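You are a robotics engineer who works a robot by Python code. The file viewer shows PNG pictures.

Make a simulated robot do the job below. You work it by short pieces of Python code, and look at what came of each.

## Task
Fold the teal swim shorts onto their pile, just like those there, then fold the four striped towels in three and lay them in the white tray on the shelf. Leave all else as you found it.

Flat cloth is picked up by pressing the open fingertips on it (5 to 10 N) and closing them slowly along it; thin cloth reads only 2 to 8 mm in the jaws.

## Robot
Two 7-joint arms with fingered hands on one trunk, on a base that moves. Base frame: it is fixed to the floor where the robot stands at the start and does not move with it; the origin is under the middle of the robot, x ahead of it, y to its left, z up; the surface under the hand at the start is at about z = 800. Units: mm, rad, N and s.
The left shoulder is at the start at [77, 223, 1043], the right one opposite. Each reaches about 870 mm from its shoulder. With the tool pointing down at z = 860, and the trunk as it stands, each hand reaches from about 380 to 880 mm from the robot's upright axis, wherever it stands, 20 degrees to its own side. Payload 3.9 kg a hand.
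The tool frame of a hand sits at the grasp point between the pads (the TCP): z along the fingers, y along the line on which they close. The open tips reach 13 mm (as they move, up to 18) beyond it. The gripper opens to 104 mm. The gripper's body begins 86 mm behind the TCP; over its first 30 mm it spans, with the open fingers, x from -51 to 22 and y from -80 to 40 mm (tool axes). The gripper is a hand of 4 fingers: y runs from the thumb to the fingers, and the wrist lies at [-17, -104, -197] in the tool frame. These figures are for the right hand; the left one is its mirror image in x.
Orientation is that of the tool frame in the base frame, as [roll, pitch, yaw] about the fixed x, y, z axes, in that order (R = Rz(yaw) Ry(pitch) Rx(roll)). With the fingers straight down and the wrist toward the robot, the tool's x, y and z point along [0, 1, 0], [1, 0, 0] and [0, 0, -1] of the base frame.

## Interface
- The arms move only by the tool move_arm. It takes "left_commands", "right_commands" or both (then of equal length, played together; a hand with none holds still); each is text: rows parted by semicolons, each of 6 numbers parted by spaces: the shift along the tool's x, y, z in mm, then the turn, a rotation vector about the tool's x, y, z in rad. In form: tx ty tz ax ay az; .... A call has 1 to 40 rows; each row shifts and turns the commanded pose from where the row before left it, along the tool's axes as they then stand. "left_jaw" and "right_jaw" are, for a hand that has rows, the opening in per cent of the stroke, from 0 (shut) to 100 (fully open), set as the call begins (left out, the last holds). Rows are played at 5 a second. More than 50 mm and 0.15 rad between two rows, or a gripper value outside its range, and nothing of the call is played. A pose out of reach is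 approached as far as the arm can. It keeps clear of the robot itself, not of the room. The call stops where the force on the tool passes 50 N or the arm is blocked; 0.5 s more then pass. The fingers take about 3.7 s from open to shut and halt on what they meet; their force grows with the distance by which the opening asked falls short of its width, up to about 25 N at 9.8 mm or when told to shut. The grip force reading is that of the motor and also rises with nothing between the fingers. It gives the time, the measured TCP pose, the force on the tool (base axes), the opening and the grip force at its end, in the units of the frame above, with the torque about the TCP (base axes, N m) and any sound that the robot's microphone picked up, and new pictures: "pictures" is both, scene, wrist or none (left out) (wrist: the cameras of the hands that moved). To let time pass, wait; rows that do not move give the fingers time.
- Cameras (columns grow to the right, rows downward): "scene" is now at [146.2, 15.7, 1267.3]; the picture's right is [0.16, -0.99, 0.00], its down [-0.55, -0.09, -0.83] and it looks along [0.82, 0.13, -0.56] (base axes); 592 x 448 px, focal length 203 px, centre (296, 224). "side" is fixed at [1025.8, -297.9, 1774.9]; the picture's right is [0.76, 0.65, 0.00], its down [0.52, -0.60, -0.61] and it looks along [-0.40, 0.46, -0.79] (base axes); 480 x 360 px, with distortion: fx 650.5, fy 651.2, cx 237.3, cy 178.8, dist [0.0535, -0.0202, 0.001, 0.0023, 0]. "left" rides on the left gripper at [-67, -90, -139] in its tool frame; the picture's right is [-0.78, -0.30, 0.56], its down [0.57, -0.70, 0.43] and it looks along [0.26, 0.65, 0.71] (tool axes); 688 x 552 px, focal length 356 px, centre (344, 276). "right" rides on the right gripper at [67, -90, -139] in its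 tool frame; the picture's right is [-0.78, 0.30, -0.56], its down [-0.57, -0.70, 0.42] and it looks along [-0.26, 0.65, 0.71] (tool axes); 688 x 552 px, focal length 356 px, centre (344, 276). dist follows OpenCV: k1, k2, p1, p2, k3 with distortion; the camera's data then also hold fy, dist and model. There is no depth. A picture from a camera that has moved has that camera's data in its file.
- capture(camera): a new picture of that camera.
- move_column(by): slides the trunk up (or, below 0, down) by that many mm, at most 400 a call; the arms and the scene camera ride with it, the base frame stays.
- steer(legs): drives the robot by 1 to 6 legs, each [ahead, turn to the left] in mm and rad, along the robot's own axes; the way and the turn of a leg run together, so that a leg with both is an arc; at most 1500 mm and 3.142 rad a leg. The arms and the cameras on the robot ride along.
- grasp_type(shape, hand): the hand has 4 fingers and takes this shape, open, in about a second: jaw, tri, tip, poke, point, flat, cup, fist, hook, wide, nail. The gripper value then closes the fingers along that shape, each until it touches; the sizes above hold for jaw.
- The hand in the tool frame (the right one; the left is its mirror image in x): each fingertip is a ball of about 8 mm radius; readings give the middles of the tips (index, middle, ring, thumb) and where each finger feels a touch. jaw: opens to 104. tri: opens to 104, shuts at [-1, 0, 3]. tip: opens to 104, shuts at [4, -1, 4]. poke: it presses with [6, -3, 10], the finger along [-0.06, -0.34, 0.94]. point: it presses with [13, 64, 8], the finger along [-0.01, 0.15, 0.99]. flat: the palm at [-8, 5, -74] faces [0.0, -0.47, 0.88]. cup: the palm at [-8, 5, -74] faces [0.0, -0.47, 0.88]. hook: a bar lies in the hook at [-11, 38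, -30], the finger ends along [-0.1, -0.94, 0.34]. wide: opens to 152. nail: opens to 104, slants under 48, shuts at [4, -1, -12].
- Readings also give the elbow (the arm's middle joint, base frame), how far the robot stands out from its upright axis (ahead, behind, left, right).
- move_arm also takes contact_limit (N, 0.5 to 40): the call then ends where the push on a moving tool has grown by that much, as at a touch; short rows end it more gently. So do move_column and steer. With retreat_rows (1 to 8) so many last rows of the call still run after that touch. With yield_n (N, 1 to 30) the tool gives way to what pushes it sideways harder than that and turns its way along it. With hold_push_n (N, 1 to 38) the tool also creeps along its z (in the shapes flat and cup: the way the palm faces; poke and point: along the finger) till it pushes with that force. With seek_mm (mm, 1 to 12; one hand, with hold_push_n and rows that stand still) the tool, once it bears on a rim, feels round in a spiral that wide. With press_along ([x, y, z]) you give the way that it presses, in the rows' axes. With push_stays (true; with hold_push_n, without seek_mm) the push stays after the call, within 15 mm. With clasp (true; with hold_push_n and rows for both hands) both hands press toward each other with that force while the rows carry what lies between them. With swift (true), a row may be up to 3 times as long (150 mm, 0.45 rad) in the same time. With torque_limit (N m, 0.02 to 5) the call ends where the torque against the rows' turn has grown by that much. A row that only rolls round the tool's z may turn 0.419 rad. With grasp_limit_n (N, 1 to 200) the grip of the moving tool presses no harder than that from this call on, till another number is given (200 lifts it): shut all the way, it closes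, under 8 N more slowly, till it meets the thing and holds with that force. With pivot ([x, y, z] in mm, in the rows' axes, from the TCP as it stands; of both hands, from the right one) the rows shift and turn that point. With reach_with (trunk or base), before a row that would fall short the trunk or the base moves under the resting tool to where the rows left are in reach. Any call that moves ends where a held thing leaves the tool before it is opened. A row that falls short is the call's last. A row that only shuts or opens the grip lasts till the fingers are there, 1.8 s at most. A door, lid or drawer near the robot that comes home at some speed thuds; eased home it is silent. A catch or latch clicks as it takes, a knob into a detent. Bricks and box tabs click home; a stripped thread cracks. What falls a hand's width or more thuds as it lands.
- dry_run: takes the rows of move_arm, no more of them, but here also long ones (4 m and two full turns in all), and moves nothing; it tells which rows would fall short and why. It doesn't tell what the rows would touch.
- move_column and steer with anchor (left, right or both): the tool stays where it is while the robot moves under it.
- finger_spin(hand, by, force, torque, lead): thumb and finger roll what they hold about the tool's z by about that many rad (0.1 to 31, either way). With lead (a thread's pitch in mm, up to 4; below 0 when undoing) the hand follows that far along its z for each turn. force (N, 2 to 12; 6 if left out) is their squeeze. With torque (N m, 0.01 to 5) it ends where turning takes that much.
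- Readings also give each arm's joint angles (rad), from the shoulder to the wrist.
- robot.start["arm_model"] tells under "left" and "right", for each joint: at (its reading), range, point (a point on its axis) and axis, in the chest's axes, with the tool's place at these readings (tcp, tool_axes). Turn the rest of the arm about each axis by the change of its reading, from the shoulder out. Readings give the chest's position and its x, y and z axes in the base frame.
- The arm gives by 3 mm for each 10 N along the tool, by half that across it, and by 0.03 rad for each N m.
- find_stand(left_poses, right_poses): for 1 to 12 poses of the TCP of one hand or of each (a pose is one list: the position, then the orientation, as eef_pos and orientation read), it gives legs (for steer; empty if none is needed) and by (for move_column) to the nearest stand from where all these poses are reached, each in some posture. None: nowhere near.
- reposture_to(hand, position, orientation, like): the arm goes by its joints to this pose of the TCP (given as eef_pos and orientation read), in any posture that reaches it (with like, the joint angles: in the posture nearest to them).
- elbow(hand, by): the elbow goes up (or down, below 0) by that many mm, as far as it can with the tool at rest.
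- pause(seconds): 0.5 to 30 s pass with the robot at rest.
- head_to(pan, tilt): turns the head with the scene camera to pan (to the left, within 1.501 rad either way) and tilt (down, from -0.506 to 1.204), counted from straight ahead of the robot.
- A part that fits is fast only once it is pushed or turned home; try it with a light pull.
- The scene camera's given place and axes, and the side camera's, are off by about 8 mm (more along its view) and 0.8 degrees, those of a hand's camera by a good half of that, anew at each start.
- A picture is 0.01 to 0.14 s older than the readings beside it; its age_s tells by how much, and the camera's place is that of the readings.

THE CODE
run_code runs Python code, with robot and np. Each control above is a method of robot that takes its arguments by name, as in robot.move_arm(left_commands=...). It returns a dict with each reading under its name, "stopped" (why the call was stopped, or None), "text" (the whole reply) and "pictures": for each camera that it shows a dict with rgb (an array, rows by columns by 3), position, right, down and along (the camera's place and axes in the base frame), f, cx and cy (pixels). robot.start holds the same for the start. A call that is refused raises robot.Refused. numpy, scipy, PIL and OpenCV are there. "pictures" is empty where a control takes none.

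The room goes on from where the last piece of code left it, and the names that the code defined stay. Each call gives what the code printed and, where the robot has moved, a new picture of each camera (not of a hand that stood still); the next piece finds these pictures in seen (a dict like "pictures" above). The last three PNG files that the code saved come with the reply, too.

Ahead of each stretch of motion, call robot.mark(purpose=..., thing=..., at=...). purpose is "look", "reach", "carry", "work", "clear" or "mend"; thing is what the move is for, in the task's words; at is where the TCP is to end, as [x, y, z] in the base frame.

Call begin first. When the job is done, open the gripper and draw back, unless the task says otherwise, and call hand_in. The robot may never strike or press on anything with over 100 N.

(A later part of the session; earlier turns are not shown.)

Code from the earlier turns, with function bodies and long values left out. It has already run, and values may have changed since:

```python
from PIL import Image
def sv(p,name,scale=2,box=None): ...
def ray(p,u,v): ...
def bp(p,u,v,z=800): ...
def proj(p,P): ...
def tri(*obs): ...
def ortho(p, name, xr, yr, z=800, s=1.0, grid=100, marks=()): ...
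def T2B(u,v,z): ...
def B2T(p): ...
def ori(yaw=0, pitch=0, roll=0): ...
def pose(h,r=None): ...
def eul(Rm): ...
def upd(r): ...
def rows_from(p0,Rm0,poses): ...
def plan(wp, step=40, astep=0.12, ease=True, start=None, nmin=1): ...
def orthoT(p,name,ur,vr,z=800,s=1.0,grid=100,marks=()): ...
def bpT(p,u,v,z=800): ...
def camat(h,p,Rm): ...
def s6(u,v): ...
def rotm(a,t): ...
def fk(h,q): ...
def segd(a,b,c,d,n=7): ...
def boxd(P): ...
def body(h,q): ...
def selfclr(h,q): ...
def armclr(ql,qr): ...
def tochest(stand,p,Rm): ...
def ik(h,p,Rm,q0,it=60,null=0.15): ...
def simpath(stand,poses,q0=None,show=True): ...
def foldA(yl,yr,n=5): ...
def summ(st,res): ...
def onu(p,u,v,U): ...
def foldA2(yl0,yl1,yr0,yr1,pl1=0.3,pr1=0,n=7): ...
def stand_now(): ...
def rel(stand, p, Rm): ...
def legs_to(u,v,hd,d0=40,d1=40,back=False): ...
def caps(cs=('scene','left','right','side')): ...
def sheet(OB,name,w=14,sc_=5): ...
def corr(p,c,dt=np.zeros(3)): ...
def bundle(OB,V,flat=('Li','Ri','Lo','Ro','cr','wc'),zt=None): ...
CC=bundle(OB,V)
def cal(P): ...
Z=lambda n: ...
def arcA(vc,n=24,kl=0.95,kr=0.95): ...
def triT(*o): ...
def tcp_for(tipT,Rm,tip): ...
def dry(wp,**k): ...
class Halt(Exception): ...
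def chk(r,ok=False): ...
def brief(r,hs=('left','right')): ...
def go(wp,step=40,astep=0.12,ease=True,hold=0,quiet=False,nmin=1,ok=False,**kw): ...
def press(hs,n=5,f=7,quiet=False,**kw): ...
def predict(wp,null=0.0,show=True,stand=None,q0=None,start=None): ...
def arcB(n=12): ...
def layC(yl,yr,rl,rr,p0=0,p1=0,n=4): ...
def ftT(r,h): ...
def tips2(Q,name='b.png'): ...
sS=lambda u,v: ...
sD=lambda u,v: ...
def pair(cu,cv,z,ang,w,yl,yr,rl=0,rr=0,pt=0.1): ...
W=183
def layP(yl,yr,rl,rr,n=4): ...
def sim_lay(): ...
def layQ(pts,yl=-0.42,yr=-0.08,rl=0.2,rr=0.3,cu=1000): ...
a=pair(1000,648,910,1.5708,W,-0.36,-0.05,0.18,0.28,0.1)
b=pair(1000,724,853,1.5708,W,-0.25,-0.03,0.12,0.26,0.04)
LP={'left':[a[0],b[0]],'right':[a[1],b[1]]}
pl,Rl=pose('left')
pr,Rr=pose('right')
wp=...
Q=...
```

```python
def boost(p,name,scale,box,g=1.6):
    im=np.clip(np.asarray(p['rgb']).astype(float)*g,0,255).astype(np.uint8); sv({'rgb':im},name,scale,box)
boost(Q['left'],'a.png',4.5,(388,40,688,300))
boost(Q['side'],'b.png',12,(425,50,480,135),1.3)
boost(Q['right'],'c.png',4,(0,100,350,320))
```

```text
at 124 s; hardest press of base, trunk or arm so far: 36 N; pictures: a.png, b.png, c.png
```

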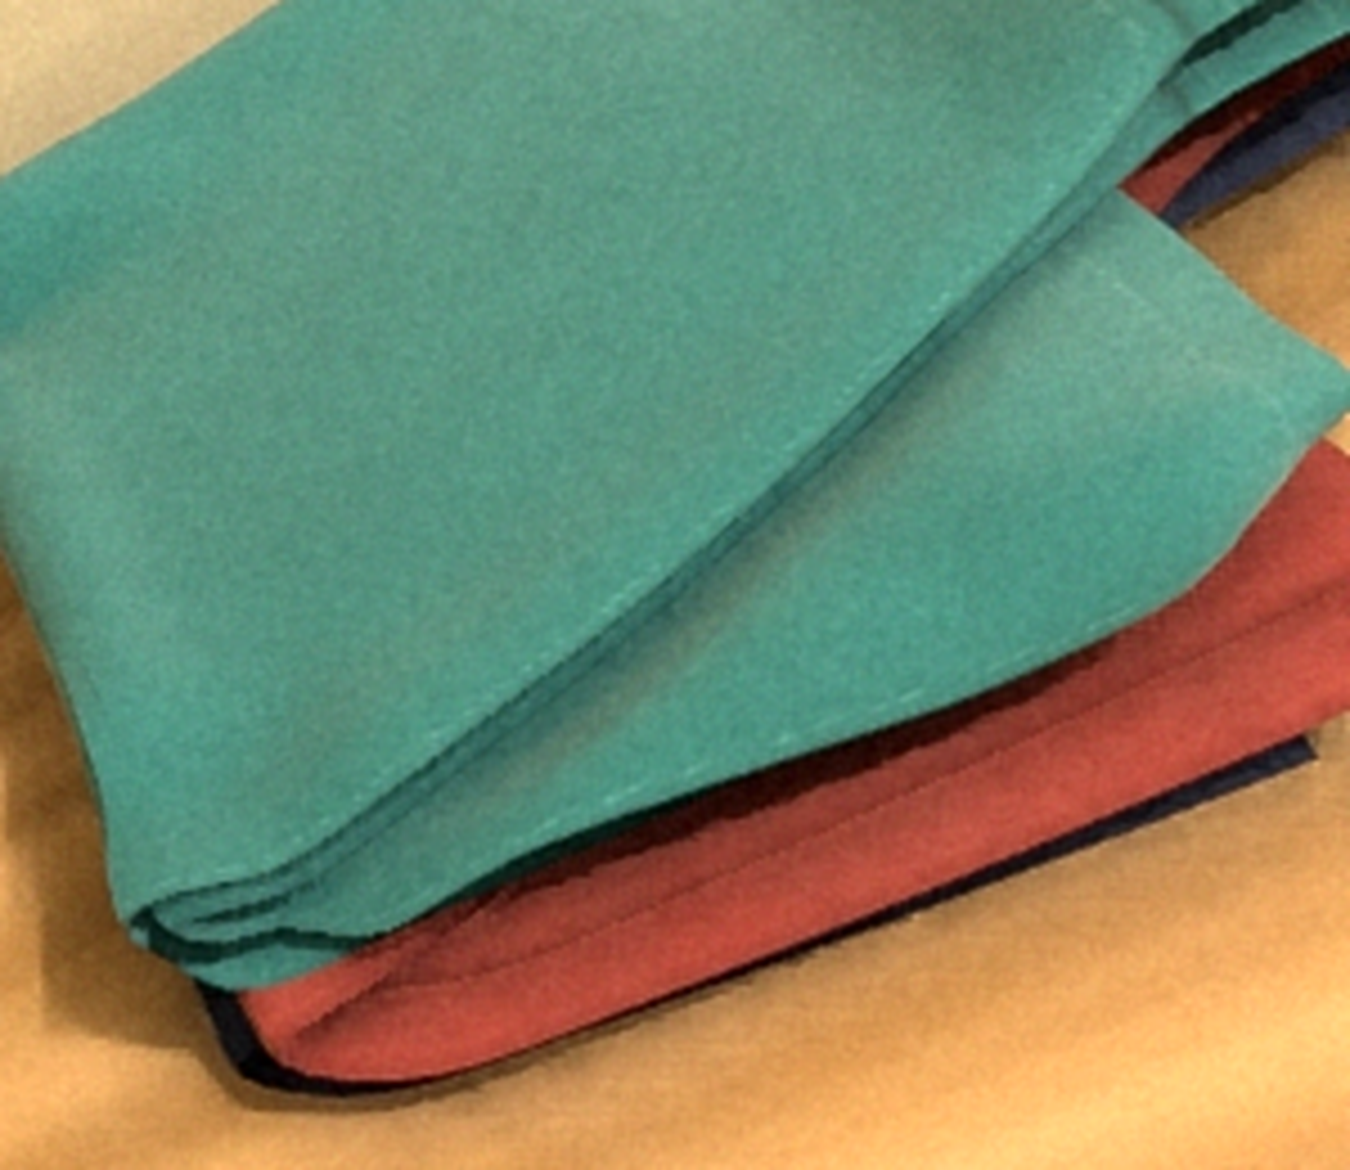

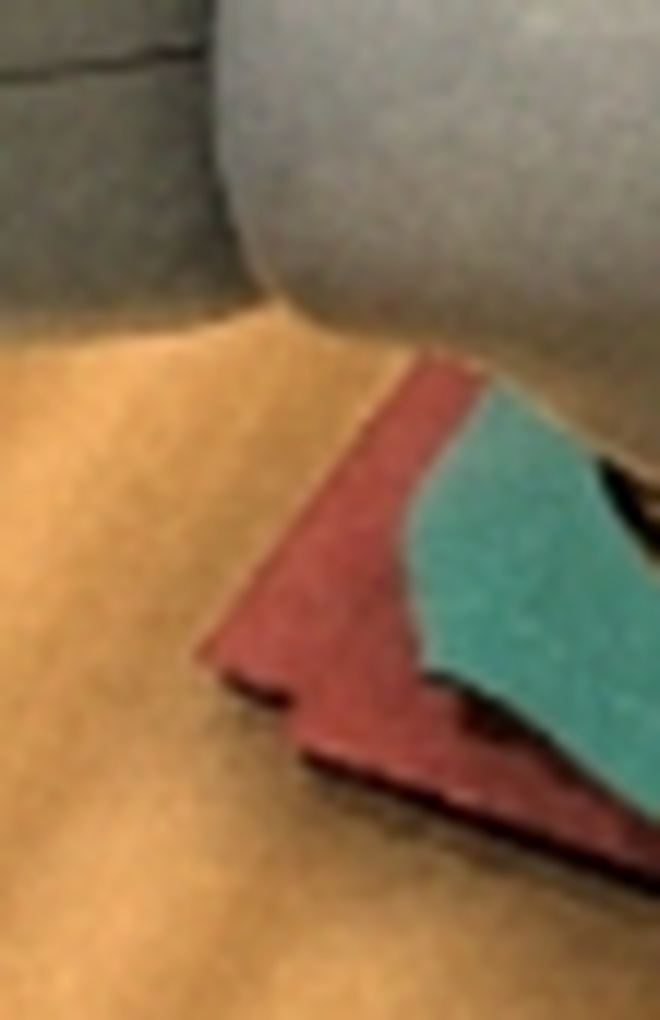

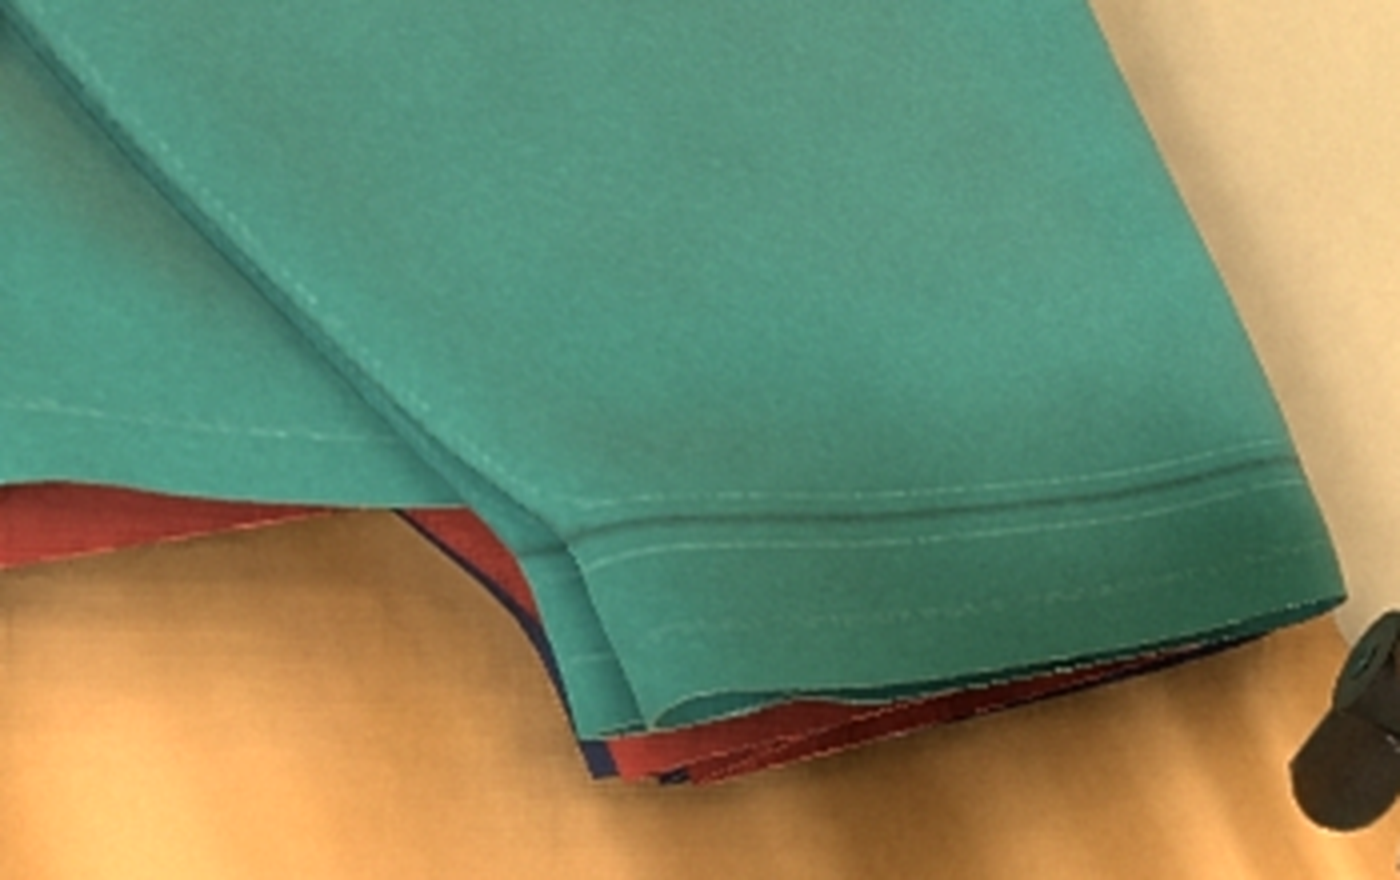

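```python
triT((Q['left'],689,126),(Q['side'],460,105.5));triT((Q['left'],652,171),(Q['side'],458.5,94))
print(bpT(Q['left'],388+640/4.5,40+825/4.5,835).round())
boost(Q['scene'],'a.png',10,(305,230,435,335),1.5)
for pos,o in [((790,440,880),ori(1.0,0.5)),((800,470,870),ori(0.9,0.6)),((790,480,870),ori(0.7,0.6))]:
    c=camat('right',T2B(*pos),o); print(B2T(c['position']).round(),proj(c,[T2B(865,535,835),T2B(845,575,835),T2B(858,680,835),T2B(930,530,835)]).round().tolist()); predict({'right':[(T2B(*pos),o)]})
for pos,o in [((770,660,870),ori(0.0,0.55)),((775,640,870),ori(-0.2,0.6))]:
    c=camat('left',T2B(*pos),o); print(B2T(c['position']).round(),proj(c,[T2B(865,535,835),T2B(845,575,835),T2B(858,680,835),T2B(930,530,835)]).round().tolist()); predict({'left':[(T2B(*pos),o)]})
```

```text
[863. 535. 842.] [array([0.2, 0.1]), array([ 0.1, -0. ])]
[848. 568. 836.] [array([-1.2, -0.6]), array([-0.5,  0.1])]
[855. 653. 835.]
[655. 354. 959.] [[322.0, 302.0], [288.0, 266.0], [266.0, 207.0], [371.0, 320.0]]
{'err': 0.0, 'elbz': 1229.81, 'self': 133.76, 'arms': 277.7, 'lim': 0.49, 'q4': 2.43, 'shelf': 307.51, 'wall': 191.2} {'right': ([0.47, 1.83, -1.4, 2.36, -1.24, -0.54, 2.51], [688.0, 19.0, 1230.0])}
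[653. 392. 934.] [[319.0, 321.0], [278.0, 282.0], [241.0, 217.0], [367.0, 335.0]]
{'err': 0.0, 'elbz': 1161.13, 'self': 136.94, 'arms': 253.93, 'lim': 0.59, 'q4': 2.42, 'shelf': 296.06, 'wall': 189.04} {'right': ([0.22, 1.59, -1.19, 2.3, -1.11, -0.69, 2.27], [694.0, 18.0, 1161.0])}
[630. 433. 934.] [[315.0, 317.0], [269.0, 280.0], [214.0, 205.0], [355.0, 321.0]]
{'err': 0.0, 'elbz': 1106.5, 'self': 92.2, 'arms': 243.09, 'lim': 0.61, 'q4': 2.48, 'shelf': 297.05, 'wall': 189.88} {'right': ([0.17, 1.41, -1.22, 2.37, -0.91, -0.98, 1.97], [691.0, 26.0, 1107.0])}
[621. 593. 941.] [[525.0, 208.0], [482.0, 252.0], [355.0, 328.0], [497.0, 189.0]]
{'err': 0.0, 'elbz': 1117.59, 'self': 146.07, 'arms': 291.91, 'lim': 0.73, 'q4': 2.34, 'shelf': 926.6, 'wall': 370.0} {'left': ([1.01, 1.07, -1.75, 2.13, -0.58, -0.86, 1.96], [371.0, 917.0, 1118.0])}
[612. 605. 934.] [[472.0, 244.0], [438.0, 284.0], [320.0, 368.0], [445.0, 231.0]]
{'err': 0.0, 'elbz': 1091.53, 'self': 159.59, 'arms': 273.47, 'lim': 0.73, 'q4': 2.34, 'shelf': 940.78, 'wall': 365.0} {'left': ([0.84, 1.07, -1.56, 2.04, -0.77, -0.56, 1.96], [347.0, 914.0, 1092.0])}
at 124 s; hardest press of base, trunk or arm so far: 36 N; pictures: a.png
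```

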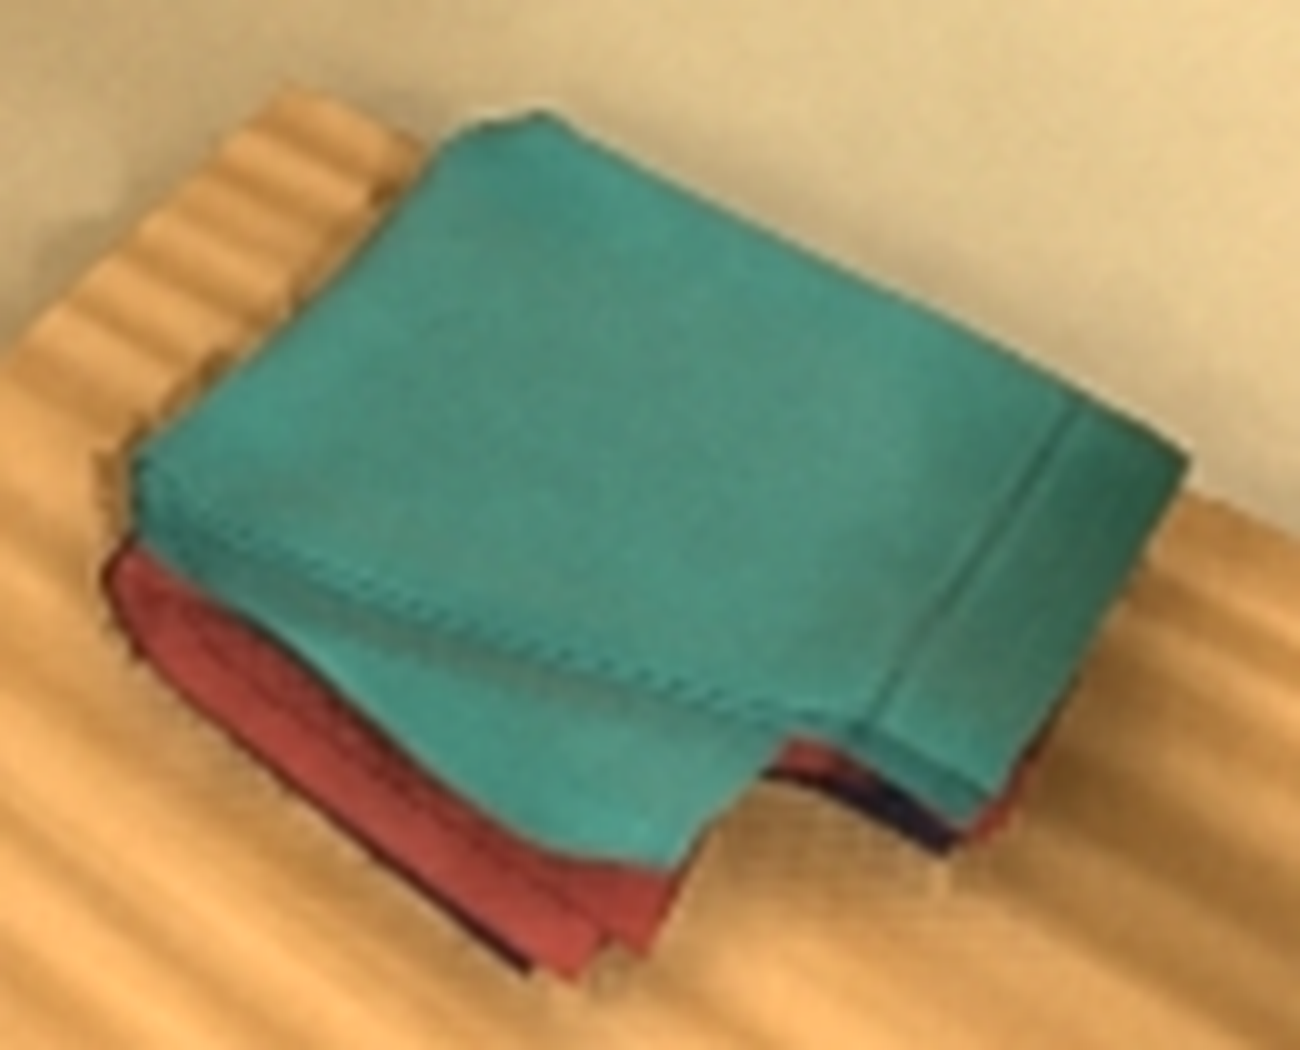

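```python
tgt=(T2B(785,625,872),ori(-0.15,0.7))
wp={'left':[tgt]}; predict(wp)
robot.mark(purpose='mend',thing='teal swim shorts: tucked hem corner',at=tgt[0].round().tolist())
if dry(wp):
    r=go(wp,left_jaw=60)
    Q=cal(caps()); boost(Q['left'],'a.png',4,(330,130,688,400),1.7)
```

```text
{'err': 0.0, 'elbz': 1079.72, 'self': 150.28, 'arms': 255.73, 'lim': 0.73, 'q4': 2.34, 'shelf': 920.85, 'wall': 355.0} {'left': ([0.86, 0.99, -1.61, 2.0, -0.9, -0.7, 2.07], [365.0, 906.0, 1080.0])}
8 rows: every row is in reach
t=126.1 stopped=None
 left T[785.3 625.2 871.4] y[ 0.76 -0.11  0.64] z[ 0.64 -0.1  -0.77] F[-0.2, 0.0, 0.8] open 61.5 gf 0.1
    q[0.86, 1.0, -1.62, 2.0, -0.91, -0.71, 2.08] elbow[ 368.  908. 1082.]
 base T[345. 407.] hd 0.524 chest z 1177
at 126 s; hardest press of base, trunk or arm so far: 36 N; pictures: scene, left, side, a.png
```

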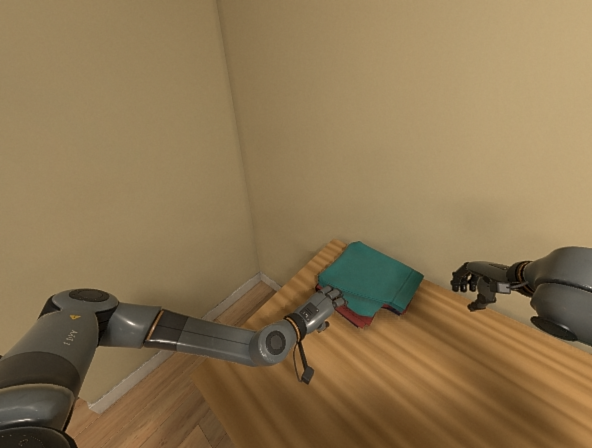

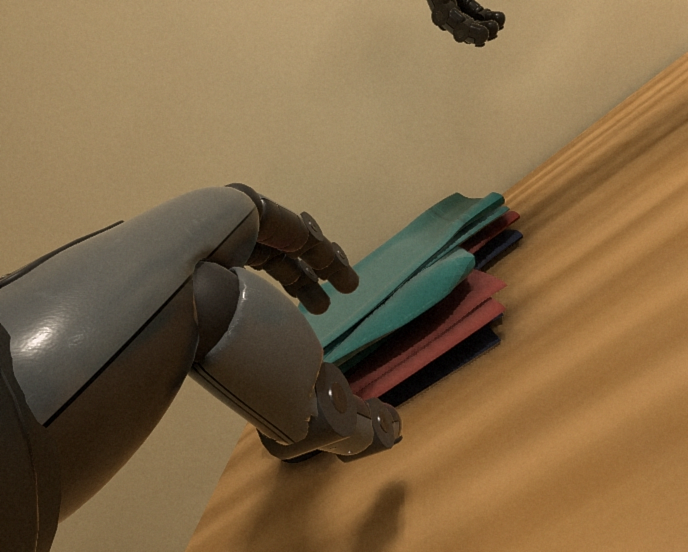

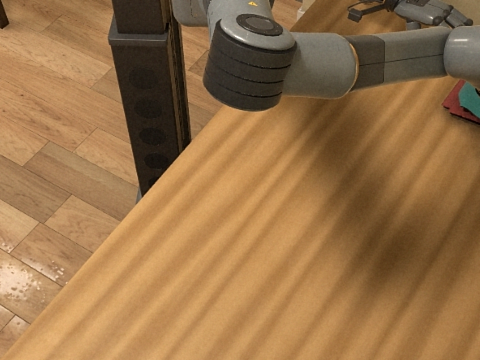

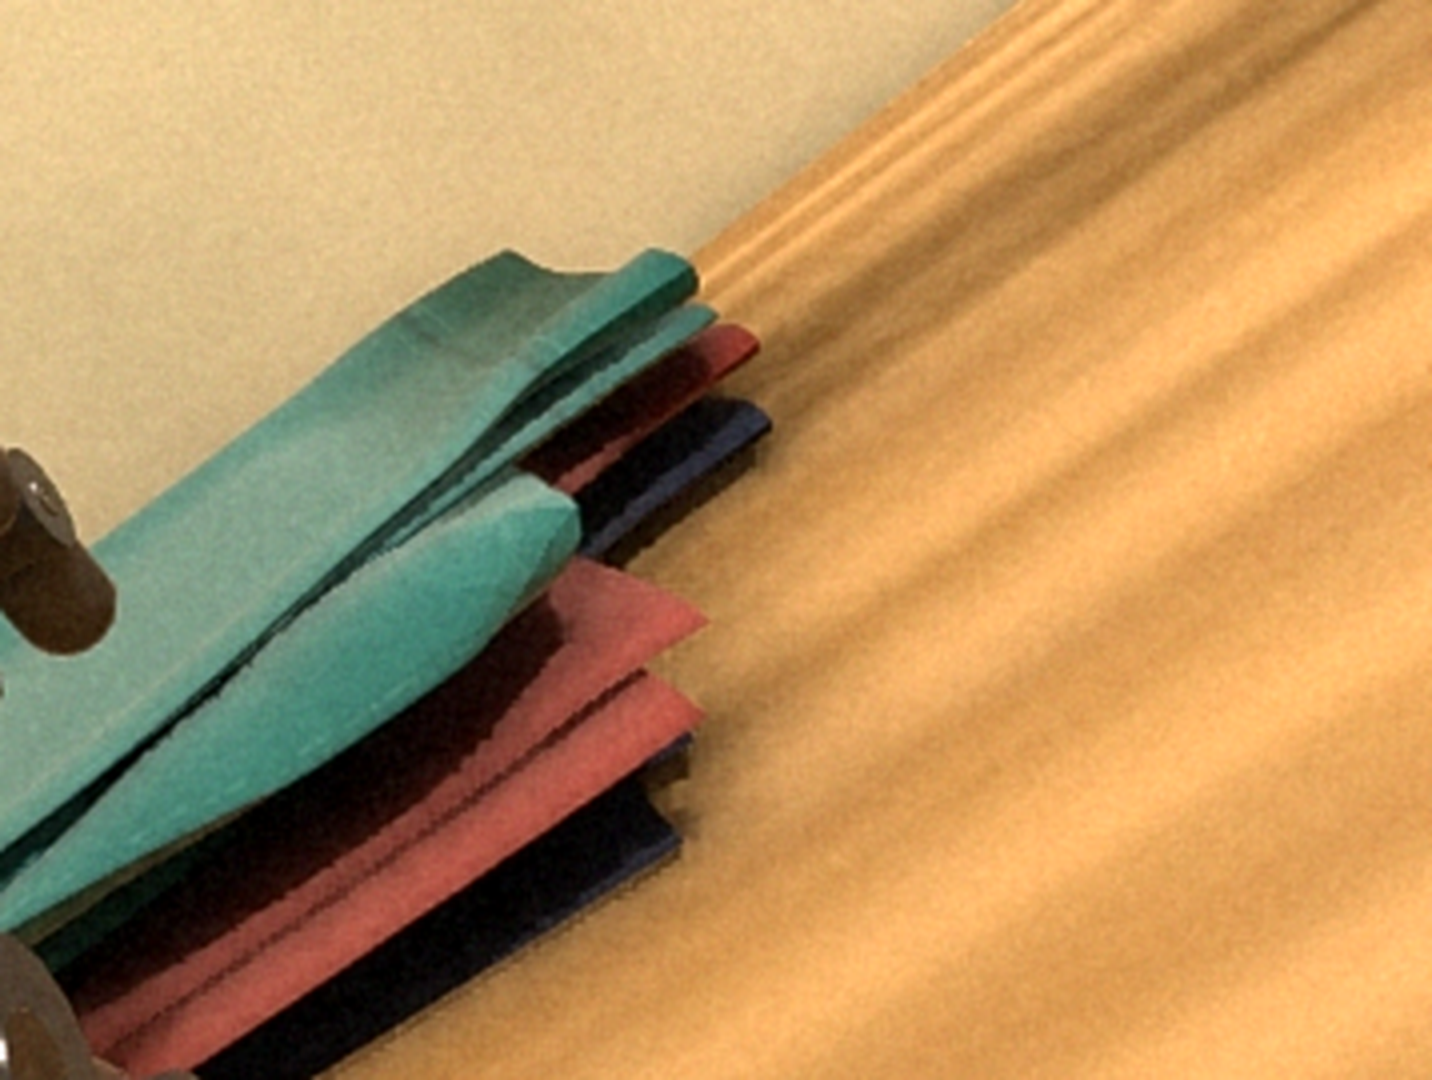

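```python
def avgcap(c,n=6):
    ps=[robot.capture(camera=c)['pictures'][c] for i in range(n)]
    p=corr(ps[-1],CC[c]); p['rgb']=np.mean([np.asarray(x['rgb'],float) for x in ps],0); return p
def gam(p,name,scale,box,g=0.45,k=1.3):
    im=np.clip(255*(np.asarray(p['rgb'],float)*k/255)**g,0,255).astype(np.uint8); sv({'rgb':im},name,scale,box)
Lq=avgcap('left')
gam(Lq,'a.png',7.5,(320,230,510,400),0.45,1.6)
for px in [(341,371),(372,347),(345,362),(400,322)]:
    print(px,[bpT(Lq,*px,z).round().tolist() for z in (822,830,838)])
```

```text
(341, 371) [[894.0, 669.0, 822.0], [872.0, 662.0, 830.0], [849.0, 655.0, 838.0]]
(372, 347) [[897.0, 637.0, 822.0], [874.0, 632.0, 830.0], [852.0, 628.0, 838.0]]
(345, 362) [[907.0, 665.0, 822.0], [883.0, 659.0, 830.0], [859.0, 652.0, 838.0]]
(400, 322) [[906.0, 607.0, 822.0], [883.0, 605.0, 830.0], [859.0, 603.0, 838.0]]
at 126 s; hardest press of base, trunk or arm so far: 36 N; pictures: a.png
```

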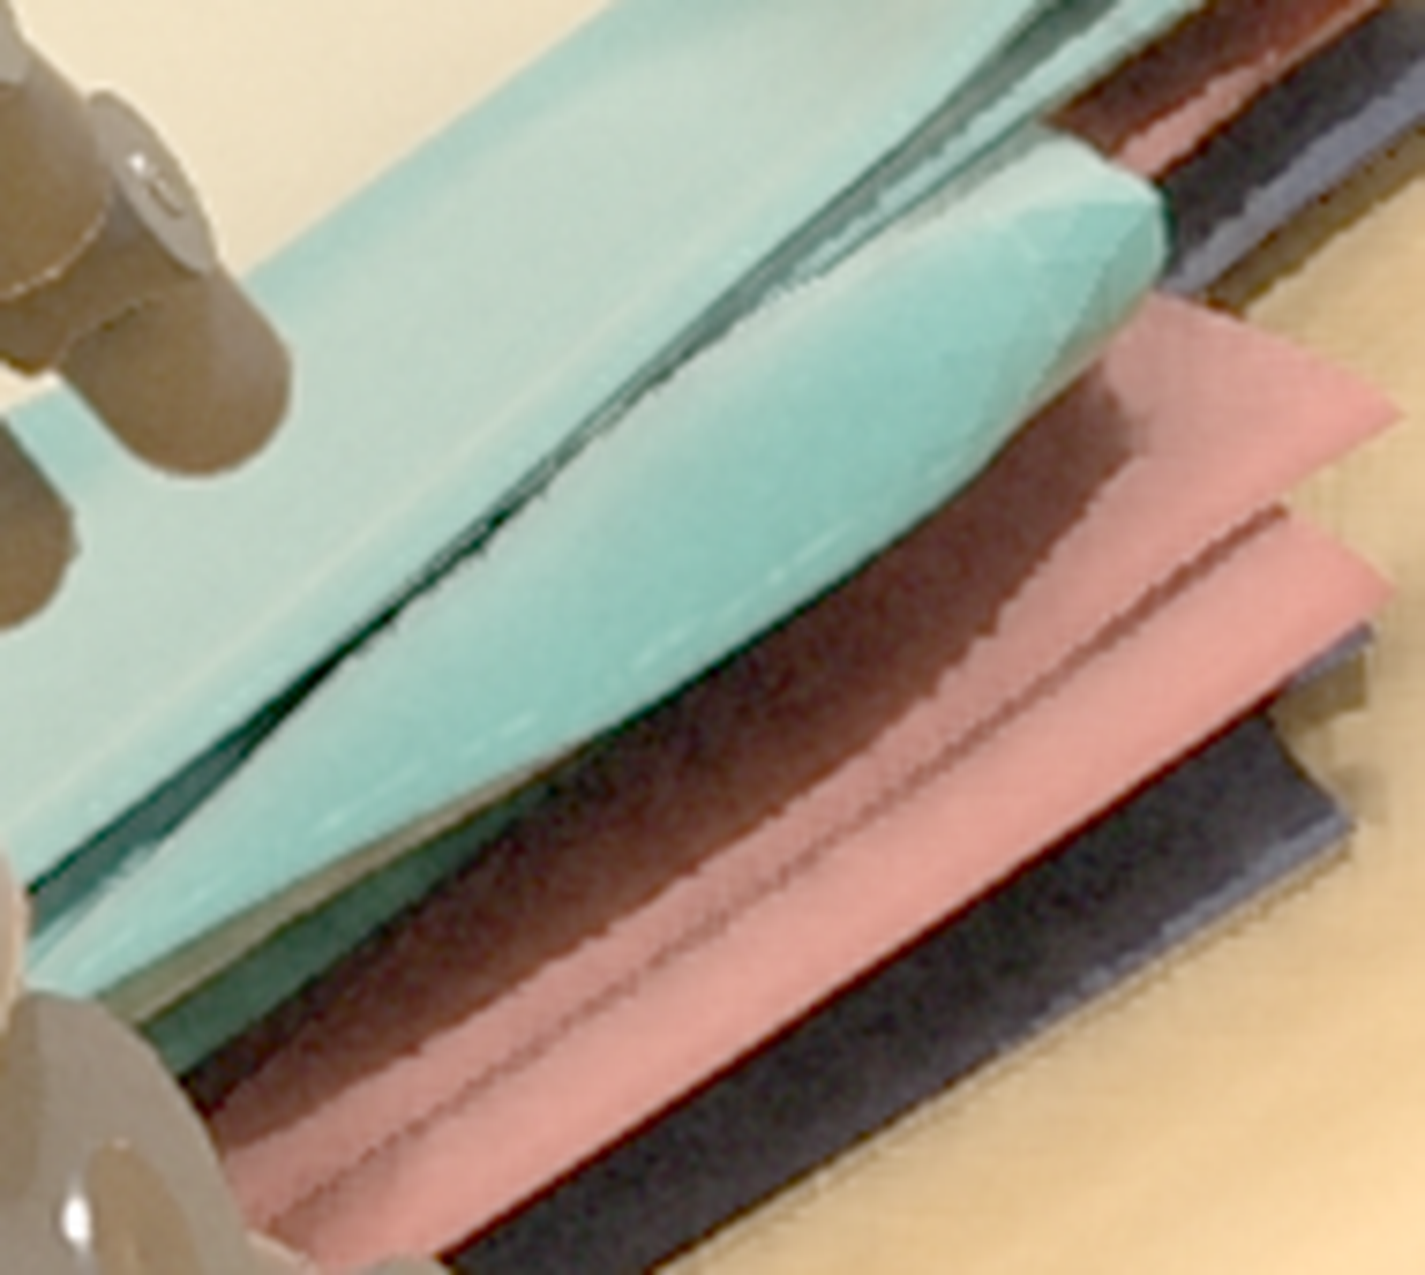

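```python
def relay(pts,yl=-1.5,yr=1.38,rl=0.15,rr=0.25,uL=903,uR=1085):
    return {'left':[(T2B(uL,v,z),ori(yl,pl_,rl)) for v,z,pl_,pr_ in pts],'right':[(T2B(uR,v,z),ori(yr,pr_,-rr)) for v,z,pl_,pr_ in pts]}
pts=[(728,900,0.15,-0.05),(728,850,0.15,-0.1),(580,1000,0.05,0),(470,1115,0,0),(340,1105,0,0),(385,1025,0,0),(470,1005,0,0),(560,985,0,0),(650,920,0.1,0),(724,858,0.2,0)]
for st in [(345,407,0.524,1177),(345,407,0.6,1177),(345,407,0.66,1177),(345,407,0.6,1130)]:
    res,q=simpath(st,relay(pts),{'left':np.array([1.2,0.5,-0.7,1,1.3,-1.2,-0.8]),'right':np.array([1.3,0.4,-1,0.6,1.5,-0.8,-0.9])},show=False); summ(st,res); print(res[:,3].round(2),res[:,7].round(2),res[:,1].round())
```

```text
(345, 407, 0.524, 1177) errL 0 errR 956 self 50 5 lim 0.32 0.03 elbow 0.75 0.06 arms -1
[0.92 0.77 1.32 1.24 1.02 1.2  1.31 1.33 1.18 0.75] [0.66 0.26 0.06 2.22 1.09 1.17 1.15 1.02 0.68 0.06] [105.  97. 101.  81.  50.  66.  87. 104. 111. 101.]
(345, 407, 0.6, 1177) errL 4 errR 0 self 35 111 lim 0.20 0.76 elbow 0.36 0.67 arms 58
[0.67 0.36 1.19 1.11 0.85 1.06 1.19 1.21 1.03 0.36] [0.9  0.67 1.55 1.65 1.67 1.75 1.72 1.59 1.32 0.9 ] [87. 72. 82. 66. 35. 54. 74. 90. 96. 73.]
(345, 407, 0.66, 1177) errL 1615 errR 0 self -31 129 lim 0.03 0.61 elbow 0.06 0.86 arms 68
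[0.3  0.2  0.06 0.06 0.06 0.06 0.06 0.06 0.06 0.06] [1.03 0.86 1.61 1.69 1.69 1.77 1.76 1.65 1.4  1.02] [ 66.  61. -29.  22. -15.  10.  19. -22.  42. -31.]
(345, 407, 0.6, 1130) errL 0 errR 0 self 26 121 lim 0.19 0.77 elbow 0.63 0.81 arms 58
[0.78 0.66 1.19 1.01 0.72 1.03 1.17 1.2  1.08 0.63] [0.96 0.81 1.54 1.59 1.61 1.72 1.7  1.58 1.36 0.99] [ 94.  87.  90.  63.  26.  52.  74.  91. 101.  89.]
at 126 s; hardest press of base, trunk or arm so far: 36 N; pictures: none, as the robot has not moved
```

```python
pts=[(728,900,0.15,-0.05),(728,850,0.15,-0.08),(580,1000,0.05,0),(470,1115,0,0),(340,1105,0,0),(385,1025,0,0),(470,1005,0,0),(560,985,0,0),(650,920,0.1,0),(724,858,0.2,0)]
kw=dict(yl=-1.5,yr=1.33,rl=0.12,rr=0.3,uL=903,uR=1080)
res,q=simpath(stand_now(),relay(pts,**kw),{'left':np.array([1.2,0.5,-0.7,1,1.3,-1.2,-0.8]),'right':np.array([1.3,0.4,-1,0.6,1.5,-0.8,-0.9])},show=False); summ(0,res); print(res[:,3].round(2),res[:,7].round(2),res[:,1].round())
G=relay([(728,895,0.15,-0.05)],**kw)
wp={'left':[(T2B(800,660,925),ori(-0.6,0.45)),G['left'][0]],'right':[(T2B(1030,560,960),ori(1.0,0,-0.15)),G['right'][0]]}
predict(wp)
robot.mark(purpose='mend',thing='teal swim shorts: lift by the fold and lay again',at=T2B(1080,728,852).round().tolist())
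if dry(wp):
    r=go(wp,left_jaw=35,right_jaw=35)
    Q=cal(caps())
    A=orthoT(Q['left'],None,(840,1180),(640,800),z=842,s=2.5,grid=20);B=orthoT(Q['right'],None,(840,1180),(640,800),z=842,s=2.5,grid=20)
    I=Image.new('RGB',(A.width*2,A.height));I.paste(A,(0,0));I.paste(B,(A.width,0));I.save('a.png')
```

```text
0 errL 0 errR 0 self 47 96 lim 0.30 0.70 elbow 0.66 0.59 arms 42
[0.85 0.68 1.28 1.19 0.97 1.15 1.27 1.29 1.14 0.66] [0.83 0.59 1.55 1.68 1.74 1.79 1.74 1.59 1.3  0.83] [102.  93.  99.  79.  47.  64.  85. 102. 109.  97.]
{'err': 0.0, 'elbz': 1094.58, 'self': 103.03, 'arms': 51.34, 'lim': 0.61, 'q4': 2.26, 'shelf': 322.67, 'wall': 60.0} {'left': ([1.32, 0.37, -1.46, 0.41, -0.64, 1.4, 1.17], [553.0, 791.0, 1124.0]), 'right': ([1.29, 0.43, -1.17, 0.82, 1.2, -0.82, -0.23], [791.0, 377.0, 1128.0])}
14 rows: every row is in reach
t=129.5 stopped=None
 left T[903.1 727.2 895.6] y[ 0.07 -0.99  0.15] z[ 0.13 -0.14 -0.98] F[0.2, -0.1, 0.5] open 36.5 gf 0.1
    q[1.31, 0.4, -1.43, 0.48, -0.68, 1.38, 1.19] elbow[ 550.  799. 1124.]
 right T[1080.5  728.2  897. ] y[ 0.24  0.97 -0.04] z[ 0.28 -0.11 -0.96] F[0.2, 0.0, 0.1] open 36.7 gf 0.0
    q[1.28, 0.44, -1.16, 0.83, 1.19, -0.82, -0.22] elbow[ 794.  373. 1127.]
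 base T[345. 407.] hd 0.524 chest z 1177
at 129 s; hardest press of base, trunk or arm so far: 36 N; pictures: scene, right, left, side, a.png
```

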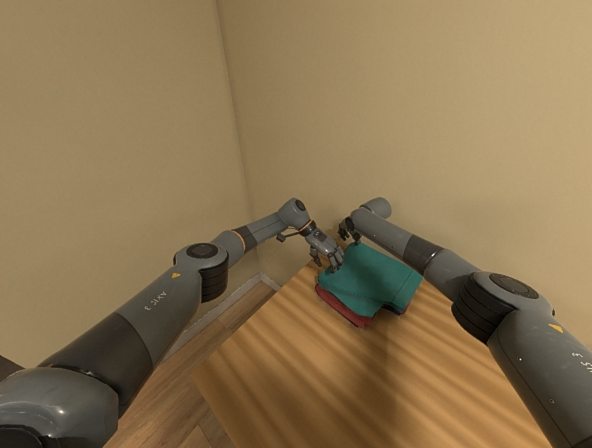

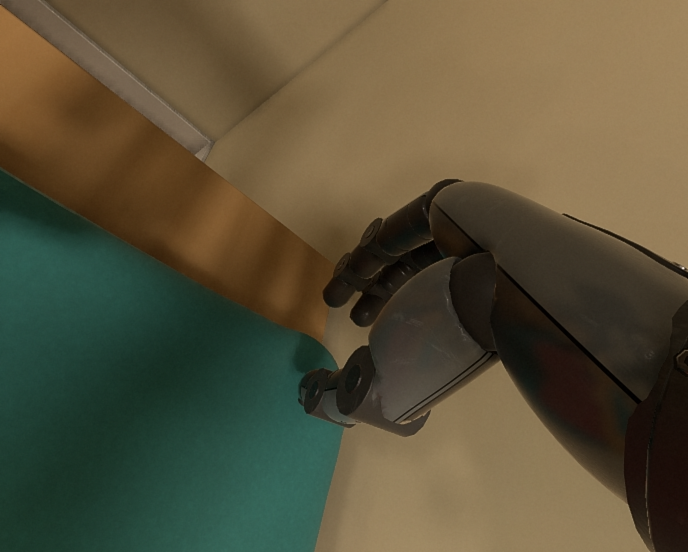

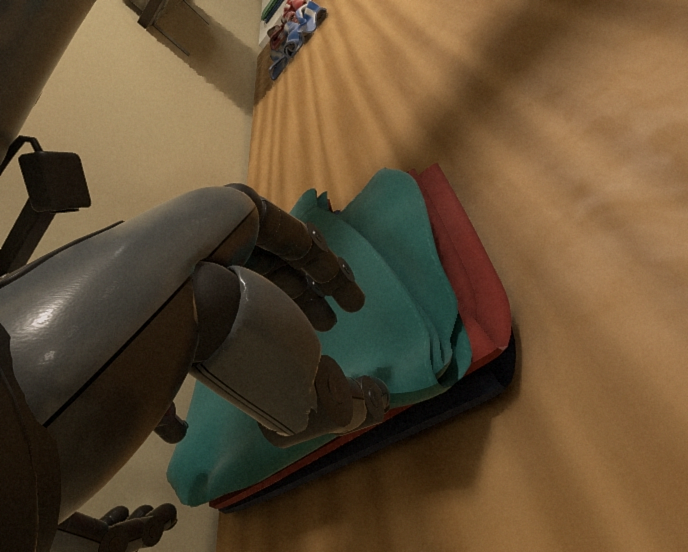

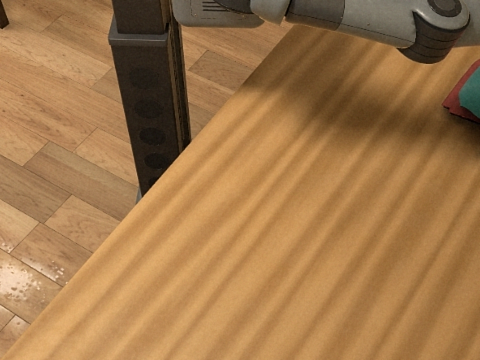

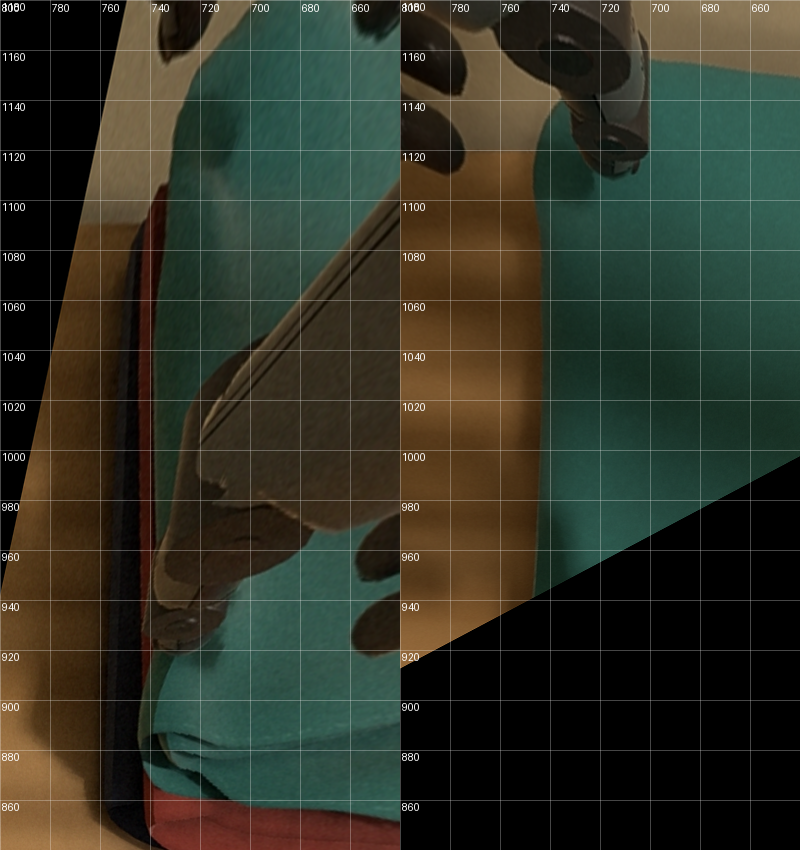

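```python
kw=dict(yl=-1.5,yr=1.36,rl=0.22,rr=0.28,uL=910,uR=1080)
pts=[(729,850,0.12,-0.06),(580,1000,0.05,0),(470,1115,0,0),(340,1105,0,0),(385,1025,0,0),(470,1005,0,0),(560,985,0,0),(650,920,0.1,0),(724,858,0.15,0)]
predict(relay(pts,**kw)); ok=dry(relay(pts,**kw))
if ok:
    r=go(relay([(729,866,0.12,-0.06)],**kw),step=15,quiet=True)
    r=press(['left','right'],7,7)
    Q=cal(caps());tips2(Q,'a.png')
```

```text
{'err': 0.0, 'elbz': 1102.77, 'self': 46.44, 'arms': 48.67, 'lim': 0.4, 'q4': 1.76, 'shelf': 337.49, 'wall': 59.87} {'left': ([1.24, 0.39, -1.42, 0.49, -0.67, 1.26, 1.09], [541.0, 799.0, 1104.0]), 'right': ([1.22, 0.42, -1.15, 0.8, 1.22, -0.72, -0.31], [788.0, 371.0, 1108.0])}
29 rows: every row is in reach
t=132.7 stopped=None
 left T[912.1 727.9 852.9] y[ 0.07 -0.99  0.12] z[ 0.23 -0.1  -0.97] F[-0.5, 0.4, 3.8] open 36.5 gf 0.2
    q[1.24, 0.39, -1.42, 0.48, -0.7, 1.25, 1.1] elbow[ 545.  797. 1103.]
 right T[1083.6  727.3  851.1] y[ 0.21  0.97 -0.06] z[ 0.26 -0.12 -0.96] F[-1.3, 0.4, 4.0] open 37.1 gf 0.0
    q[1.3, 0.26, -1.14, 0.5, 1.31, -0.76, -0.46] elbow[ 769.  417. 1116.]
 base T[345. 407.] hd 0.524 chest z 1176
   left_mean force : [-0.18, 0.28, 1.73]
   right_mean force : [-0.3, 0.05, 1.35]
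at 133 s; hardest press of base, trunk or arm so far: 36 N; pictures: scene, right, left, side, a.png
```

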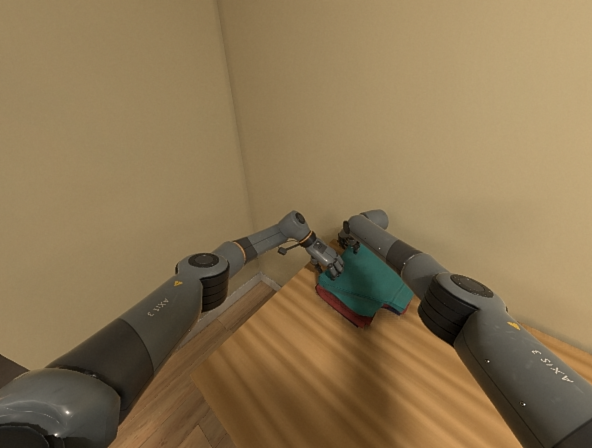

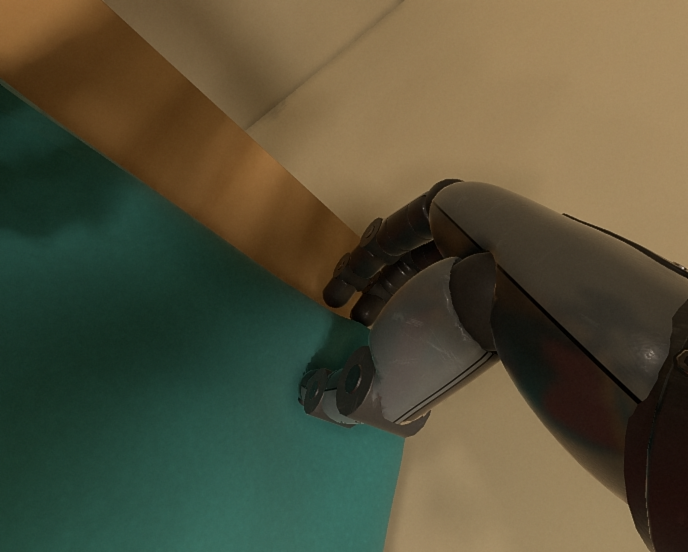

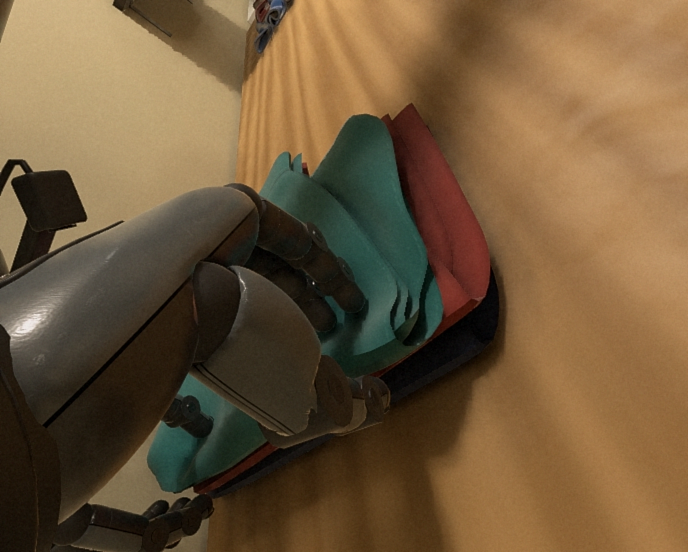

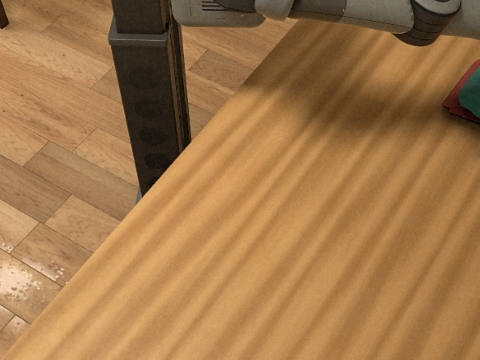

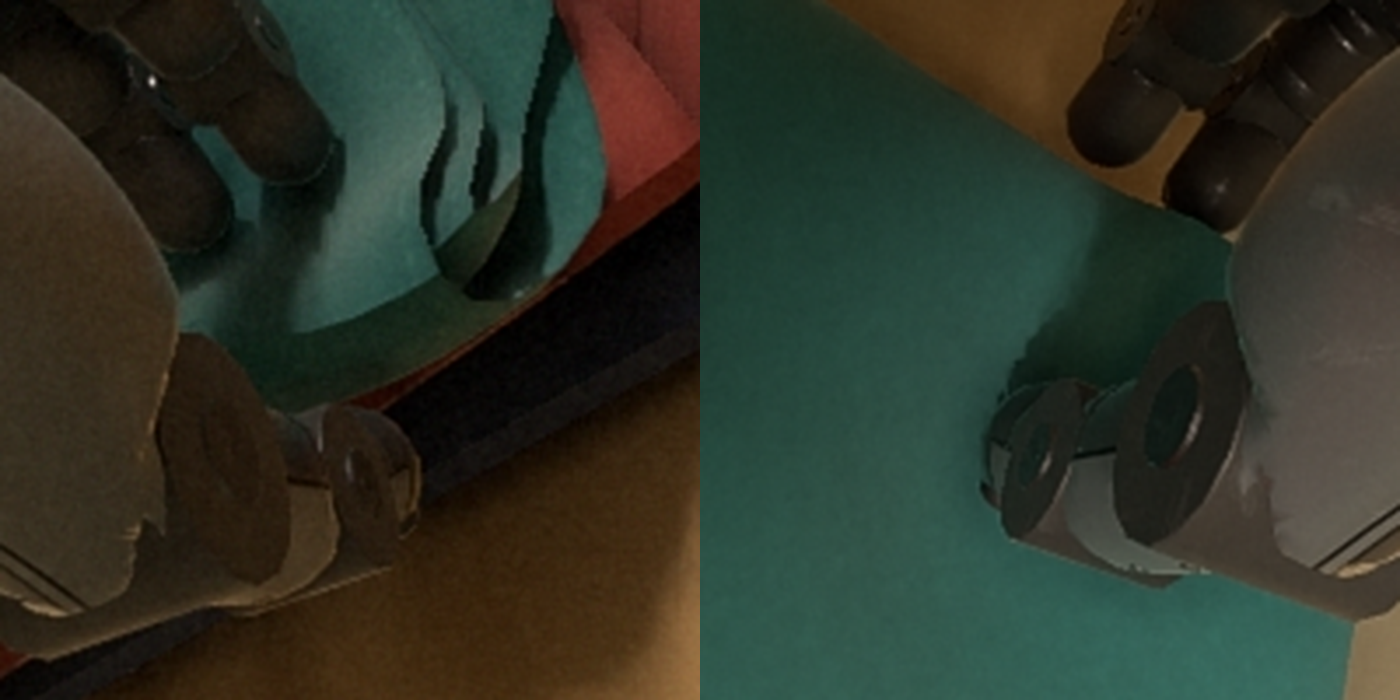

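```python
r=press(['left','right'],3,6,quiet=True)
r=press(['left','right'],7,6,left_jaw=0,right_jaw=0)
print(r['left_fingertips'],r['right_fingertips'])
Q=cal(caps());tips2(Q,'a.png')
```

```text
t=137.1 stopped=None
 left T[912.8 726.6 854. ] y[ 0.07 -0.99  0.12] z[ 0.23 -0.1  -0.97] F[1.0, -1.0, 6.5] open 1.7 gf 24.9
    q[1.24, 0.38, -1.42, 0.48, -0.7, 1.25, 1.09] elbow[ 546.  796. 1103.]
 right T[1083.4  727.9  851.6] y[ 0.21  0.98 -0.06] z[ 0.26 -0.12 -0.96] F[-2.3, 0.0, 6.0] open 0.0 gf 24.4
    q[1.31, 0.24, -1.13, 0.47, 1.33, -0.76, -0.5] elbow[ 765.  421. 1118.]
 base T[345. 407.] hd 0.524 chest z 1176
   left_mean force : [1.07, -0.96, 6.67]
   right_mean force : [-2.2, 0.14, 6.19]
[[-7.3, 12.5, 3.5], [11.2, 9.1, 6.1], [30.1, 4.2, 1.4], [0.9, -8.0, 2.0]] [[6.3, 0.8, 4.2], [-11.1, 3.0, 5.0], [-29.2, 0.8, -0.5], [-0.5, -17.1, 3.1]]
at 137 s; hardest press of base, trunk or arm so far: 36 N; pictures: scene, right, left, side, a.png
```

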